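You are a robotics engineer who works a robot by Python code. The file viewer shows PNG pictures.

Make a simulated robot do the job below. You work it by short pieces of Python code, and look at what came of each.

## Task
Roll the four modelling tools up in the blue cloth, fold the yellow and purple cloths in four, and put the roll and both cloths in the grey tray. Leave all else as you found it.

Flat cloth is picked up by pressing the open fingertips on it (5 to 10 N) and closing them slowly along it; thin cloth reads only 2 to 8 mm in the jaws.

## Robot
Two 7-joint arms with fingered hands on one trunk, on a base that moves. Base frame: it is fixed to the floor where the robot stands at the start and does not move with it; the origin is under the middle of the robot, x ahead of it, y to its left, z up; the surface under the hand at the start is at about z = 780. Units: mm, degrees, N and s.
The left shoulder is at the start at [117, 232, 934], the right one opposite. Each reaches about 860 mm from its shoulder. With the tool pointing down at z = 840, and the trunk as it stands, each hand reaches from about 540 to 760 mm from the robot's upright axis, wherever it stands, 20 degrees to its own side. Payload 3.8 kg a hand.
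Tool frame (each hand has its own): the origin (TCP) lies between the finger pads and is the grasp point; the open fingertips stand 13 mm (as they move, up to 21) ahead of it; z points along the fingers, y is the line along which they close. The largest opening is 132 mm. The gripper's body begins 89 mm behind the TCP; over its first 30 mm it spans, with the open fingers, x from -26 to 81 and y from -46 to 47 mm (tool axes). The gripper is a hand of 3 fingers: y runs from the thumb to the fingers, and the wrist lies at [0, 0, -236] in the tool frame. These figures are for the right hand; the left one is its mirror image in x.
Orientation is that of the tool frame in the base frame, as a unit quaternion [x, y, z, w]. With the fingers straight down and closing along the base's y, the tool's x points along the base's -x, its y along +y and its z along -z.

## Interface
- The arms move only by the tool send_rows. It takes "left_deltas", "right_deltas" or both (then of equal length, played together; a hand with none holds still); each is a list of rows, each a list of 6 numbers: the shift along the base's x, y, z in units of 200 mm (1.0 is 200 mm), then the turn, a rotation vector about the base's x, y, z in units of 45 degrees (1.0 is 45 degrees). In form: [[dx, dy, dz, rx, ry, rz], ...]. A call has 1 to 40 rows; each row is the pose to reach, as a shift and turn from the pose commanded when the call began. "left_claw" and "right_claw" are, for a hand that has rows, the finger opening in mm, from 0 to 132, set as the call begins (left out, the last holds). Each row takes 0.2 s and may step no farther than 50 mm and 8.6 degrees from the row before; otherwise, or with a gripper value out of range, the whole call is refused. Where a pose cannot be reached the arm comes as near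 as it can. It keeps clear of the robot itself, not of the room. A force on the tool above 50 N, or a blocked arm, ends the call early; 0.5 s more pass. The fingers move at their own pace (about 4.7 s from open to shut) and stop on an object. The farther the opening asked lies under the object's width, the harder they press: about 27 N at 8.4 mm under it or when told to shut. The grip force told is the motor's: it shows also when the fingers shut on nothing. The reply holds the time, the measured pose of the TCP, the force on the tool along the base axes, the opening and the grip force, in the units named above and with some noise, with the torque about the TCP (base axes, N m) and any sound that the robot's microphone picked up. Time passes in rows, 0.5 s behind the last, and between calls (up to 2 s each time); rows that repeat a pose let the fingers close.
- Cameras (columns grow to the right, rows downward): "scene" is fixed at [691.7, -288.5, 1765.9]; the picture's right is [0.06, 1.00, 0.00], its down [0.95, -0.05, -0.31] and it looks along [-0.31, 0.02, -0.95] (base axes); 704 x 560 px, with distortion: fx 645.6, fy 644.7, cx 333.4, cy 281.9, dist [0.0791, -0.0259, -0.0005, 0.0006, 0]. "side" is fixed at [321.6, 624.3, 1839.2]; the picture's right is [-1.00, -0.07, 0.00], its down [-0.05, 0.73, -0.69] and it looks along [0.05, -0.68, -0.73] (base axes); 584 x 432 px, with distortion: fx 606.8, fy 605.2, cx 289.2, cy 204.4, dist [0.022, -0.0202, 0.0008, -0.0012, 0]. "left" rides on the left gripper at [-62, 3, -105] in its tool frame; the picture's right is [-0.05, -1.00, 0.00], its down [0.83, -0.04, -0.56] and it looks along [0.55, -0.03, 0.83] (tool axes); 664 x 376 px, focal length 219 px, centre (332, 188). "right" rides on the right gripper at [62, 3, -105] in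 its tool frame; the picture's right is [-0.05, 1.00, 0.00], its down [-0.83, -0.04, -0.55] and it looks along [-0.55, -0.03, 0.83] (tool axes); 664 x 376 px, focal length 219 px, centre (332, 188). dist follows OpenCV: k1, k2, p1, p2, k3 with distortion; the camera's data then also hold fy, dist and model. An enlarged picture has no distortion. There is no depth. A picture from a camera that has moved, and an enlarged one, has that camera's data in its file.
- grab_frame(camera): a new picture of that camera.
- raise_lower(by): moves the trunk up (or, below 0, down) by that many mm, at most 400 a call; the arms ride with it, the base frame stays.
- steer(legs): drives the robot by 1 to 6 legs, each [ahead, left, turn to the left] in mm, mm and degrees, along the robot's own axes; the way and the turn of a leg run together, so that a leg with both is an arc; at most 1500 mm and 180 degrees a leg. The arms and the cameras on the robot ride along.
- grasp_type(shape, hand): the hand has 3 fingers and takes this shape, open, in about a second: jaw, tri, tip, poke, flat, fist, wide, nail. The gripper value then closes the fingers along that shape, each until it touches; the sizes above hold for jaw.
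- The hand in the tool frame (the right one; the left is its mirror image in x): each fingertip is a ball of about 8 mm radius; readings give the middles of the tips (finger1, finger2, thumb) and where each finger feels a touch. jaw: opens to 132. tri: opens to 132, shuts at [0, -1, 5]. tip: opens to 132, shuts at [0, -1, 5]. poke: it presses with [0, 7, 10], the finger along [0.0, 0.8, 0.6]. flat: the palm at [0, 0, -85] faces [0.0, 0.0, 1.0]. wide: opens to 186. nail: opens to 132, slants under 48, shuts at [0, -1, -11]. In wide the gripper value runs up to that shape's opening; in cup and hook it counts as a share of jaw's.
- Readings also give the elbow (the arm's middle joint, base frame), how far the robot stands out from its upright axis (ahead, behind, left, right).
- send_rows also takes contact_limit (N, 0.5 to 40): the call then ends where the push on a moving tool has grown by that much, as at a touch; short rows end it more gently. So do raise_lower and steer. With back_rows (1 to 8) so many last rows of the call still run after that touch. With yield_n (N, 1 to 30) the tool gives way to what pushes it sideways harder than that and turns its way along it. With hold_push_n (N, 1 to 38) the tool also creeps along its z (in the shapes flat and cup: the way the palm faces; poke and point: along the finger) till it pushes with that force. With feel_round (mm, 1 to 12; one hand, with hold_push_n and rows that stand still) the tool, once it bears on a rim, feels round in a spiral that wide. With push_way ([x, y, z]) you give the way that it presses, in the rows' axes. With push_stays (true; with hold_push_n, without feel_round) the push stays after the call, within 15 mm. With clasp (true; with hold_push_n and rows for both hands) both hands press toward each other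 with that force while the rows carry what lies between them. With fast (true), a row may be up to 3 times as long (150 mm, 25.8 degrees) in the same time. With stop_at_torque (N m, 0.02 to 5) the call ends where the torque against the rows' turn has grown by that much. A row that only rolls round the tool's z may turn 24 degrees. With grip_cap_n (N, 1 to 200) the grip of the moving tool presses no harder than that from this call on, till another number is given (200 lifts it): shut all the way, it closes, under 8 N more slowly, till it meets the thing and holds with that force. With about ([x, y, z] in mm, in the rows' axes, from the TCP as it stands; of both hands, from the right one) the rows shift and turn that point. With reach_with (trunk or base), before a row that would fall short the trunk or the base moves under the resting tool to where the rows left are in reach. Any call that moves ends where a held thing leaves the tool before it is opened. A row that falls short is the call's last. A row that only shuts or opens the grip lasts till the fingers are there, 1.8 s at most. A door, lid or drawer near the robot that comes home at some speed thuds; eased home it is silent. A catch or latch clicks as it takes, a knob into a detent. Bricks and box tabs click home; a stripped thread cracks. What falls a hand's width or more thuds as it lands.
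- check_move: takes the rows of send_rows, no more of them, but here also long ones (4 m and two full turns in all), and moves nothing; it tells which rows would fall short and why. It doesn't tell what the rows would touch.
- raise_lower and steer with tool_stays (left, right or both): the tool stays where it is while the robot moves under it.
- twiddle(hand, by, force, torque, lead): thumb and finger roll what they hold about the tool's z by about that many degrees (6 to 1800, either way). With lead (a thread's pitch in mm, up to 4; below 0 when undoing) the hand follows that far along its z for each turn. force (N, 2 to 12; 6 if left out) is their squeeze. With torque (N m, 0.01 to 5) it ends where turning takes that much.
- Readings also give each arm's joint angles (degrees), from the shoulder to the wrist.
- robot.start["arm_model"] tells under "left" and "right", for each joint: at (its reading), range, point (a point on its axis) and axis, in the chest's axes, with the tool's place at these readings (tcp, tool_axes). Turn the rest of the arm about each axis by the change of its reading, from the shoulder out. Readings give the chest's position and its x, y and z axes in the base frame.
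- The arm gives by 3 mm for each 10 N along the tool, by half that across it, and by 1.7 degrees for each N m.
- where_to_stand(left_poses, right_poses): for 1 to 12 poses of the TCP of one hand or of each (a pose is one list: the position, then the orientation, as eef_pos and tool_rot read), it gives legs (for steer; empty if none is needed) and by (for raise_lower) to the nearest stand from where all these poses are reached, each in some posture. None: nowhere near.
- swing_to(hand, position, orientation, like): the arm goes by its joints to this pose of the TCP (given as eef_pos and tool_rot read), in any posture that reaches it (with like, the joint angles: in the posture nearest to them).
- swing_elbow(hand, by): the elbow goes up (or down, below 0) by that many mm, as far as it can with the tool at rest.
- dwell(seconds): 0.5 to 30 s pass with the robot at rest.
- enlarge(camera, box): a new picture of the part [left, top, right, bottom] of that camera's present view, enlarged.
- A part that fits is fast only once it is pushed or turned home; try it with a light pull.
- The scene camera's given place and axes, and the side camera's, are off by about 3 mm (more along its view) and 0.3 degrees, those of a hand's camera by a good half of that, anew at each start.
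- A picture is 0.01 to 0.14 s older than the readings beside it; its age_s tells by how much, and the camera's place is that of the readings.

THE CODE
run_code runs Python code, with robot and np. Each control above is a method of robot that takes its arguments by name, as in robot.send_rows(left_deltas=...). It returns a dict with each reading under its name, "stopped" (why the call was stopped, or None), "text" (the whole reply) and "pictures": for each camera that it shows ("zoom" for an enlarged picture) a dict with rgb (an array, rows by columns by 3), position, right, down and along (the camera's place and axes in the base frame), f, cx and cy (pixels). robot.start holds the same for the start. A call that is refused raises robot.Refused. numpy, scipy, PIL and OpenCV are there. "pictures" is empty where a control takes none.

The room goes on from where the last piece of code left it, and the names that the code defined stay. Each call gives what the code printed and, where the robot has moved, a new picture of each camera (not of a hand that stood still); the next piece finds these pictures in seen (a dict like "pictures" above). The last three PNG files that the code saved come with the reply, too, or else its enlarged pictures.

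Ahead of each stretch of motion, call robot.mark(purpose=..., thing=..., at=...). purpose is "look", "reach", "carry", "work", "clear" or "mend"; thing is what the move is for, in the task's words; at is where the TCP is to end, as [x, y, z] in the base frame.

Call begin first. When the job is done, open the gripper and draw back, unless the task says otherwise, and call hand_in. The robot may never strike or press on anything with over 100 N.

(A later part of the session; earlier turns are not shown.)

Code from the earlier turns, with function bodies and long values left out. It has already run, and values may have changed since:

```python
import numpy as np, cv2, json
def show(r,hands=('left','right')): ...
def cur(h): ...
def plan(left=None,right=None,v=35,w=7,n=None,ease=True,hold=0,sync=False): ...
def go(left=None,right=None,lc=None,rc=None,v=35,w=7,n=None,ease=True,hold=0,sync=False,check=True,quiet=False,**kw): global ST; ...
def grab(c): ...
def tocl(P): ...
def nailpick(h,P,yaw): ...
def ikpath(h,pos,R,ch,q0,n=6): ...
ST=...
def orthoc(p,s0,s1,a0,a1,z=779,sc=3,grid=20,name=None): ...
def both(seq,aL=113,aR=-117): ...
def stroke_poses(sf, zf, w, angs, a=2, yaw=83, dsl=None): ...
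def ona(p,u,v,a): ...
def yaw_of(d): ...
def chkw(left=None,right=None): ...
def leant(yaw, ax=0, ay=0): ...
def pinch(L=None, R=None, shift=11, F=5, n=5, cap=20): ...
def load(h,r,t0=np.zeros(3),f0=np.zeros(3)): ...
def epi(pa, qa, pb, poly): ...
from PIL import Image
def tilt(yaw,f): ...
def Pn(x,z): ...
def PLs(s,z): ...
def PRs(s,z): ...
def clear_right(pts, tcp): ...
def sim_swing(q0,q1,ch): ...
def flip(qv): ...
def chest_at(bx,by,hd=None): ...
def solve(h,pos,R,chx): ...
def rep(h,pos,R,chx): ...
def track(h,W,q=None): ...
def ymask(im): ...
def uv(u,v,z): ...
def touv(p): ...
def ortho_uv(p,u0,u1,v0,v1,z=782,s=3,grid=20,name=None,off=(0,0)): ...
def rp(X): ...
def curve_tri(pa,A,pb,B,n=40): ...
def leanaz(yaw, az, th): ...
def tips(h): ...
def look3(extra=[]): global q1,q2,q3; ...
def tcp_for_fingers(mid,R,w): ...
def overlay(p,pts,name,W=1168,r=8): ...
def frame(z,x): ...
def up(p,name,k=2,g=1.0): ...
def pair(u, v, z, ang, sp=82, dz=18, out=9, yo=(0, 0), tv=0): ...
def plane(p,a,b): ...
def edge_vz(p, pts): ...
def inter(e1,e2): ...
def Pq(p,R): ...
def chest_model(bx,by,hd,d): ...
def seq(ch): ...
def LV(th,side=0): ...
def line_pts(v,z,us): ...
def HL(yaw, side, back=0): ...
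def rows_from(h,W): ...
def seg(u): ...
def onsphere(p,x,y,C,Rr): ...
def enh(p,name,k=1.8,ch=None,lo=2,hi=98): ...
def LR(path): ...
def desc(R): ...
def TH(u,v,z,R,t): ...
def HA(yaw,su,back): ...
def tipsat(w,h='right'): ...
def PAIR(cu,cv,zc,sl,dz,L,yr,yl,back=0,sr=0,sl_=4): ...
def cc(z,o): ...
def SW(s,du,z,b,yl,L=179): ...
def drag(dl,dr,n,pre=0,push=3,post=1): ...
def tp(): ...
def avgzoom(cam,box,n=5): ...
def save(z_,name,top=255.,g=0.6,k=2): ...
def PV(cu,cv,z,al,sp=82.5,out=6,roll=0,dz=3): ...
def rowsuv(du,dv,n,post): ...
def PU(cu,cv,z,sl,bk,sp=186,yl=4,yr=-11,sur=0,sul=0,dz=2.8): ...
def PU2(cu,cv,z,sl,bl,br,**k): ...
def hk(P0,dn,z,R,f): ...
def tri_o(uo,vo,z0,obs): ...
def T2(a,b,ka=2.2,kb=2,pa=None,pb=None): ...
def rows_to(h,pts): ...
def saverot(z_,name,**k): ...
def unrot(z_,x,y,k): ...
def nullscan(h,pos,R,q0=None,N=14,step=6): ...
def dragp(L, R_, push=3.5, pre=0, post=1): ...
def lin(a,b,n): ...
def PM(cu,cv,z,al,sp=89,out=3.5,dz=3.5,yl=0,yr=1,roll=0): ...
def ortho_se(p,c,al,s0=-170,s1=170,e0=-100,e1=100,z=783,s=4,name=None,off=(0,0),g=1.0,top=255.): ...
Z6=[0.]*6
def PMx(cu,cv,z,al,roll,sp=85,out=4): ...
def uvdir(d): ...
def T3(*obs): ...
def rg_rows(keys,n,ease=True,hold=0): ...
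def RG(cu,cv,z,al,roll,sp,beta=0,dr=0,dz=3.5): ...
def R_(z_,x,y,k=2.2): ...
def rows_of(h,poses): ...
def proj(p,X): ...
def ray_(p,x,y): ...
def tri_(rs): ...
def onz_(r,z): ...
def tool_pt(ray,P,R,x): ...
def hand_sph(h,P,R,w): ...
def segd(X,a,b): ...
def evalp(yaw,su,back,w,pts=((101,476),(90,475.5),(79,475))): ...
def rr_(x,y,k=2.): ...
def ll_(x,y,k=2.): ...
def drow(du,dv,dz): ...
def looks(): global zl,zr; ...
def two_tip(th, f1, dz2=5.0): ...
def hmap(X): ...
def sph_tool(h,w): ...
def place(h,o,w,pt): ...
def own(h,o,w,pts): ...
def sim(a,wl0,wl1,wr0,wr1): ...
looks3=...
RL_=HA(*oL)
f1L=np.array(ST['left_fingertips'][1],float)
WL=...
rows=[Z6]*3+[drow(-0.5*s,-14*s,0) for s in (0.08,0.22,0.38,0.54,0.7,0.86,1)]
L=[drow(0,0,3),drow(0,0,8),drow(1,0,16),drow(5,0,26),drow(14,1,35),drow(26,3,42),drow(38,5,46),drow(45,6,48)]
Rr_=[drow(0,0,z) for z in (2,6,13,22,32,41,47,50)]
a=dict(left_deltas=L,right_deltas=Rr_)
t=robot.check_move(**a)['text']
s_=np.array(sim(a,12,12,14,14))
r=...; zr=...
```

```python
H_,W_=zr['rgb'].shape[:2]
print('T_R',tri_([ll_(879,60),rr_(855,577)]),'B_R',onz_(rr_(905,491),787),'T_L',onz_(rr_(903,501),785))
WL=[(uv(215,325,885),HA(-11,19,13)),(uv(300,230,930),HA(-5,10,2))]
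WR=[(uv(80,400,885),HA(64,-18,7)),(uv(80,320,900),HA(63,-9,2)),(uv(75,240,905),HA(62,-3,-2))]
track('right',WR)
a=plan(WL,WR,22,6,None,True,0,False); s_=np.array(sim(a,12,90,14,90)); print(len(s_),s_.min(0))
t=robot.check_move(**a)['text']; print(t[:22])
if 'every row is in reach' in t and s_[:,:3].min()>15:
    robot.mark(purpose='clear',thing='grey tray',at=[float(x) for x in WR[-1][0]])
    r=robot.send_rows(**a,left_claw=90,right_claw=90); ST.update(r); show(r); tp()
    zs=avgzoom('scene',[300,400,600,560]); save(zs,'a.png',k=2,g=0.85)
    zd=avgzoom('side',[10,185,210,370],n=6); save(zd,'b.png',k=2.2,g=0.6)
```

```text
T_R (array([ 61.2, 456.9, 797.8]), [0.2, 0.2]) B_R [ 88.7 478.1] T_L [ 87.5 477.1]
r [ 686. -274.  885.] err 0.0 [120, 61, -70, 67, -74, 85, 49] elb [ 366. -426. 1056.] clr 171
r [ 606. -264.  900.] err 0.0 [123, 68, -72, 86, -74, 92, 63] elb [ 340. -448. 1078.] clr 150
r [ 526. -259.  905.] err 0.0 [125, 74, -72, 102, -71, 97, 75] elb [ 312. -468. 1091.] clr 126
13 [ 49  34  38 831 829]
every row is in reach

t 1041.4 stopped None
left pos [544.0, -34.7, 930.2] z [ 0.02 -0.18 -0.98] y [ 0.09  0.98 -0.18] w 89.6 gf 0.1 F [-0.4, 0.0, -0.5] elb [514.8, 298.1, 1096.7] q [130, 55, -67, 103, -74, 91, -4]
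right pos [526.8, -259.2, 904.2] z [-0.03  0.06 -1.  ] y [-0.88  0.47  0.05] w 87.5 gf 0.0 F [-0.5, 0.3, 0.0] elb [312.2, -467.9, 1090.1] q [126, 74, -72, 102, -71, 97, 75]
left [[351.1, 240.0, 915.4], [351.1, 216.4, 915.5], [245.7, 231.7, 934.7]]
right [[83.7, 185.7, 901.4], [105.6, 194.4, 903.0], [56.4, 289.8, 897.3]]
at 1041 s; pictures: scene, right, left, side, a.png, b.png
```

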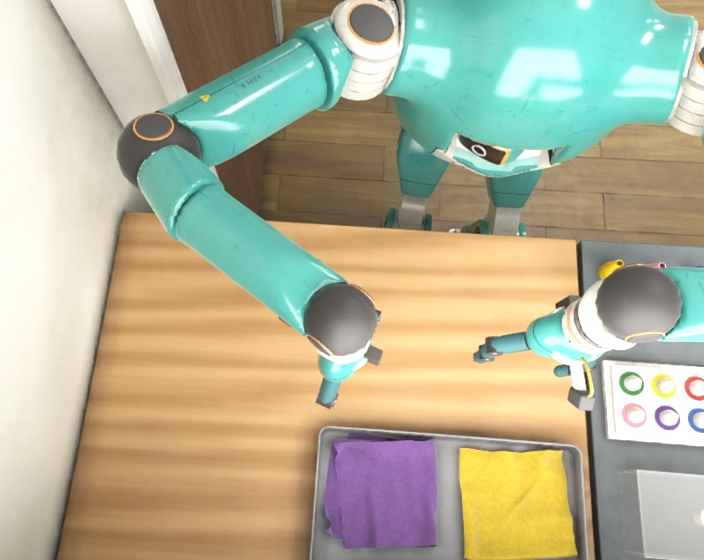

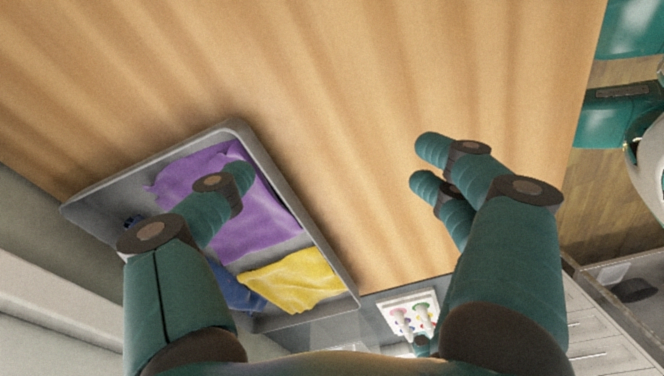

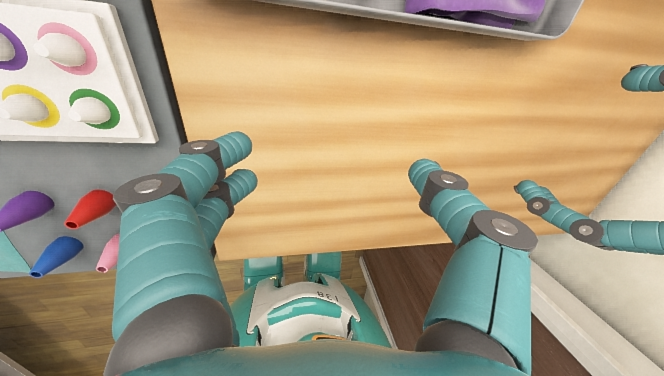

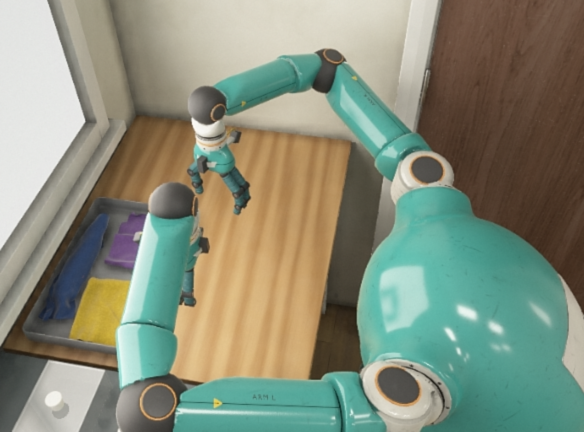

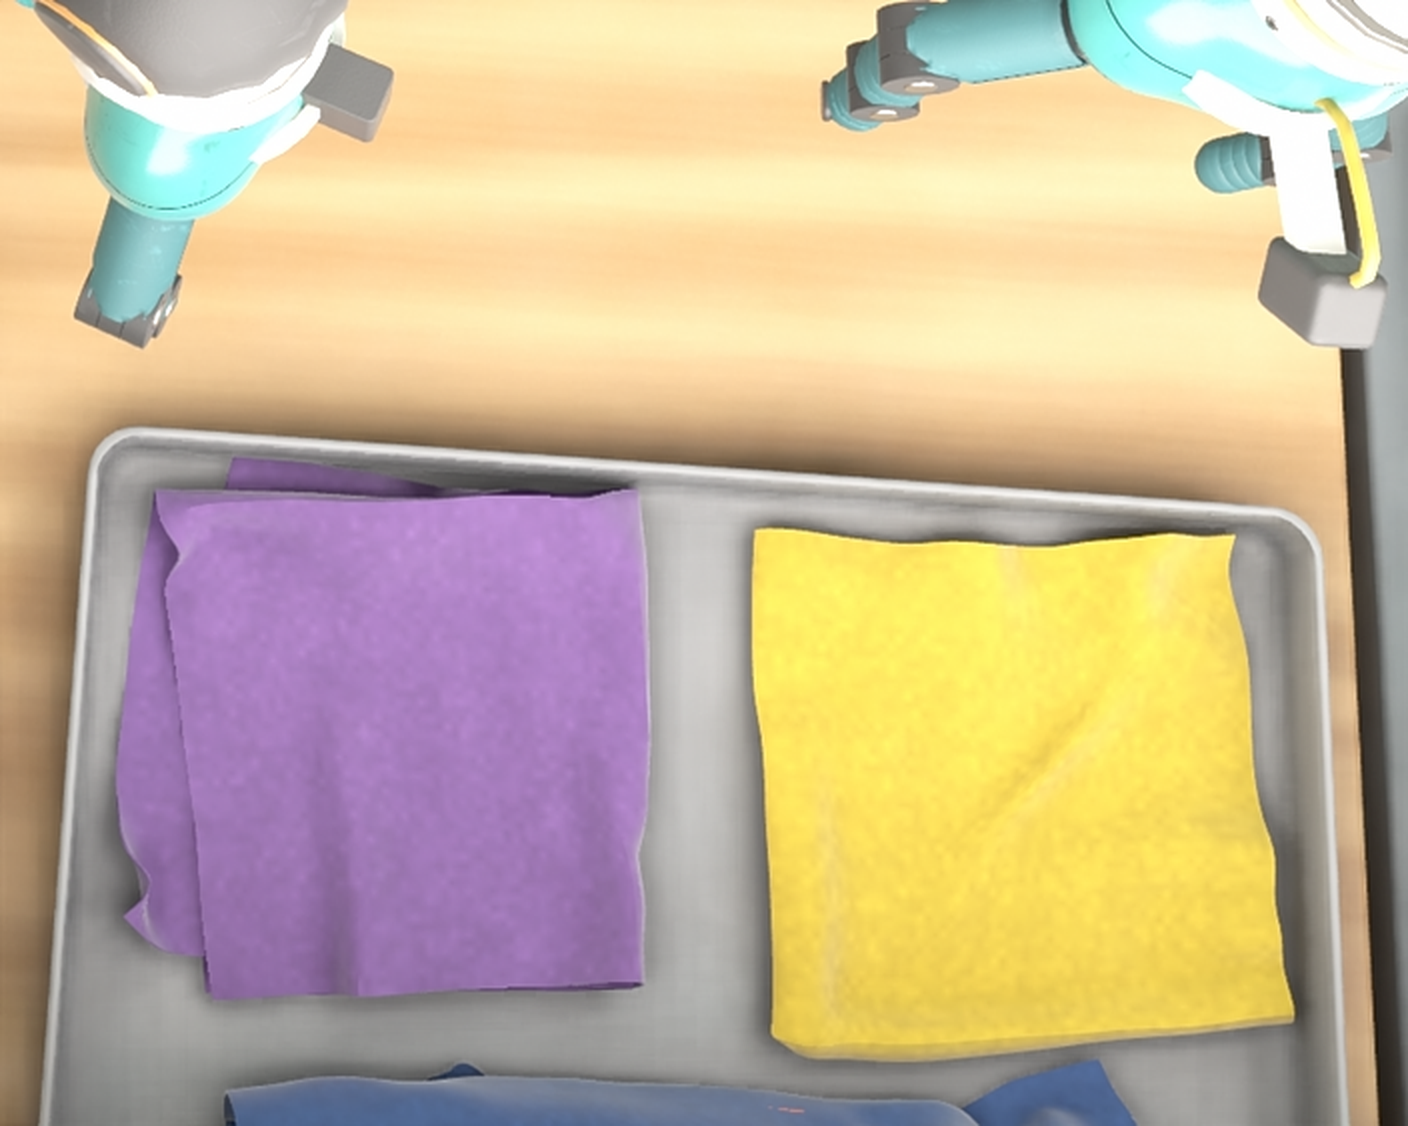

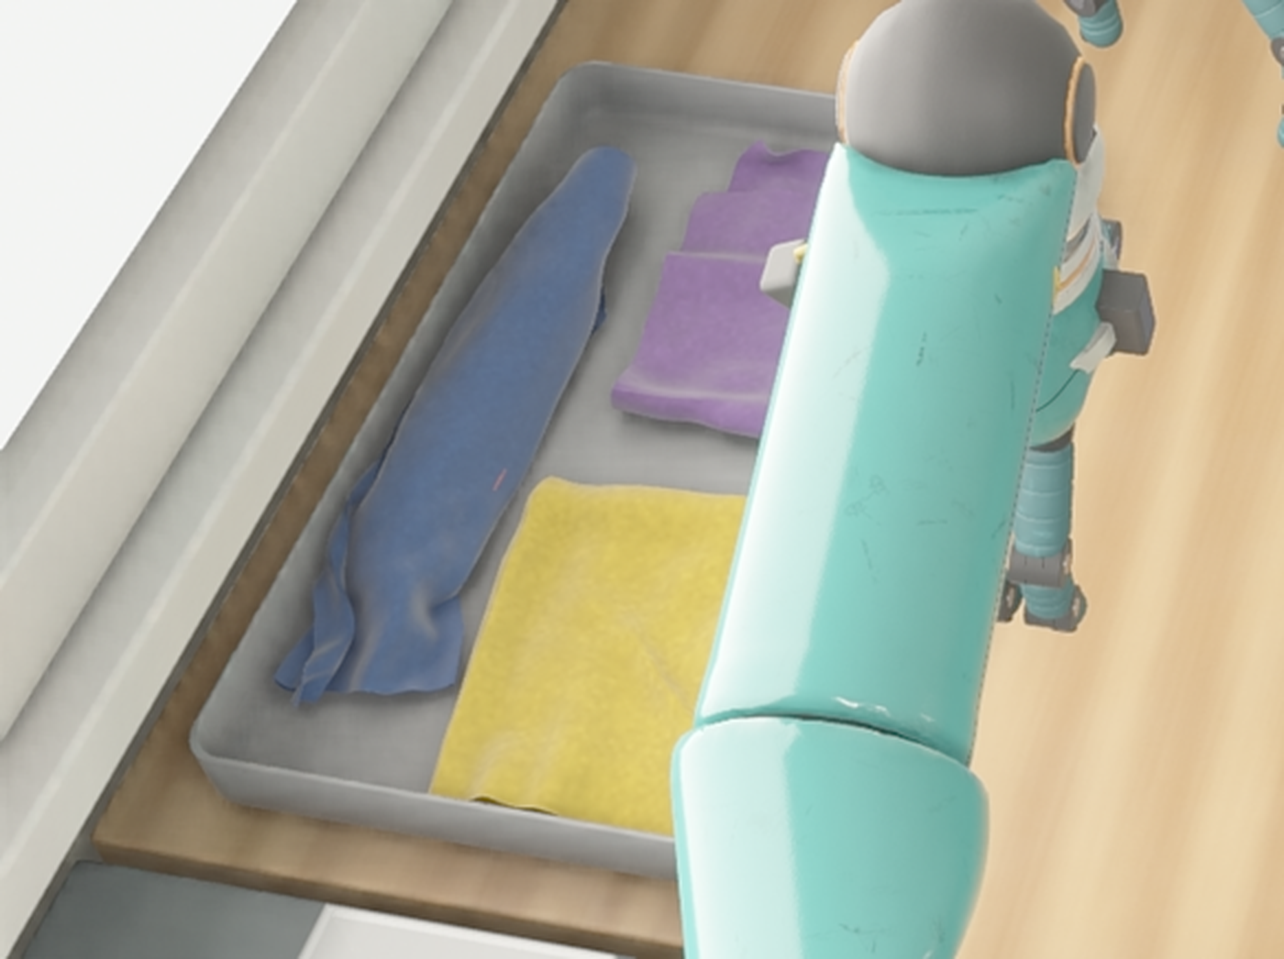

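```python
p0=robot.start['pictures']; p1=grab('scene'); s1=grab('side')
Image.fromarray(np.hstack([p0['scene']['rgb'],p1['rgb']])).save('a.png')
Image.fromarray(np.hstack([p0['side']['rgb'],s1['rgb']])).resize((1635,605),Image.LANCZOS).save('b.png')
```

```text
at 1041 s; pictures: a.png, b.png
```

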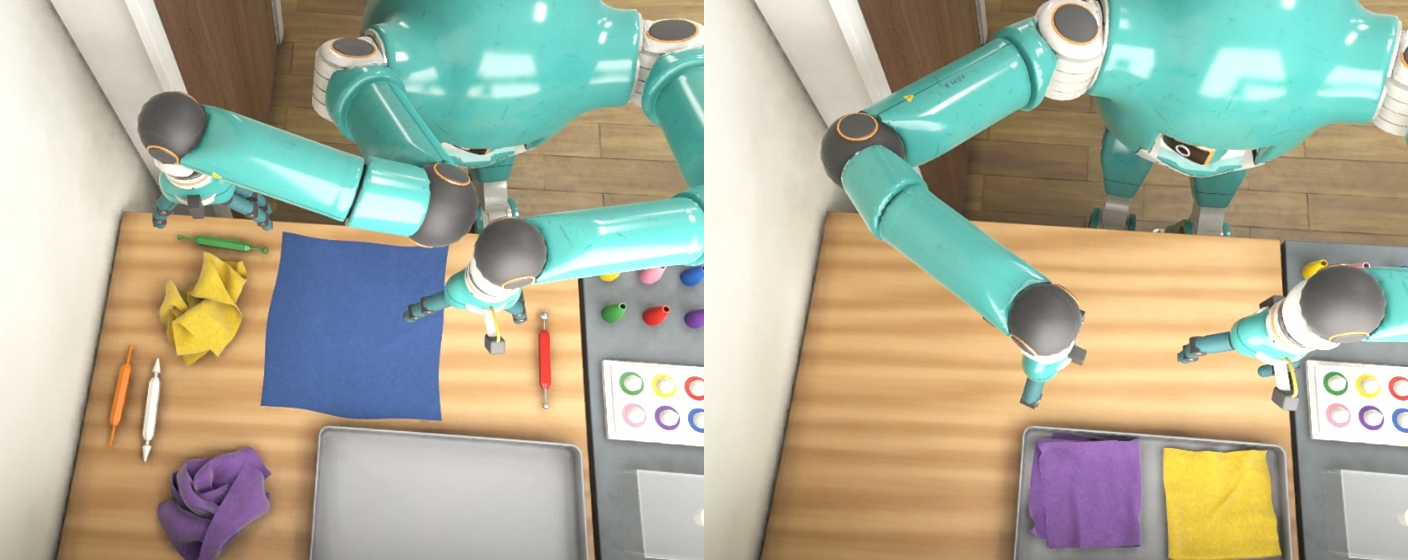

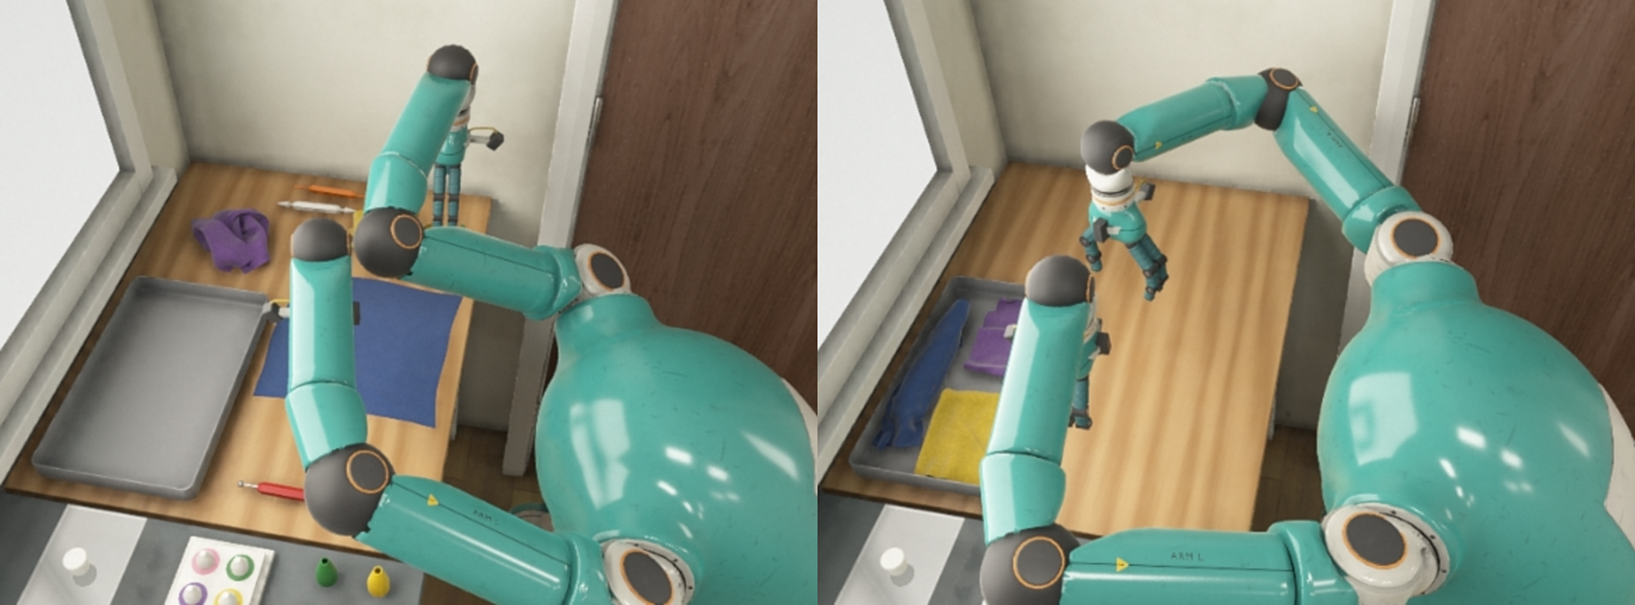

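Request:
hand_in()

```text
Handed in.
```

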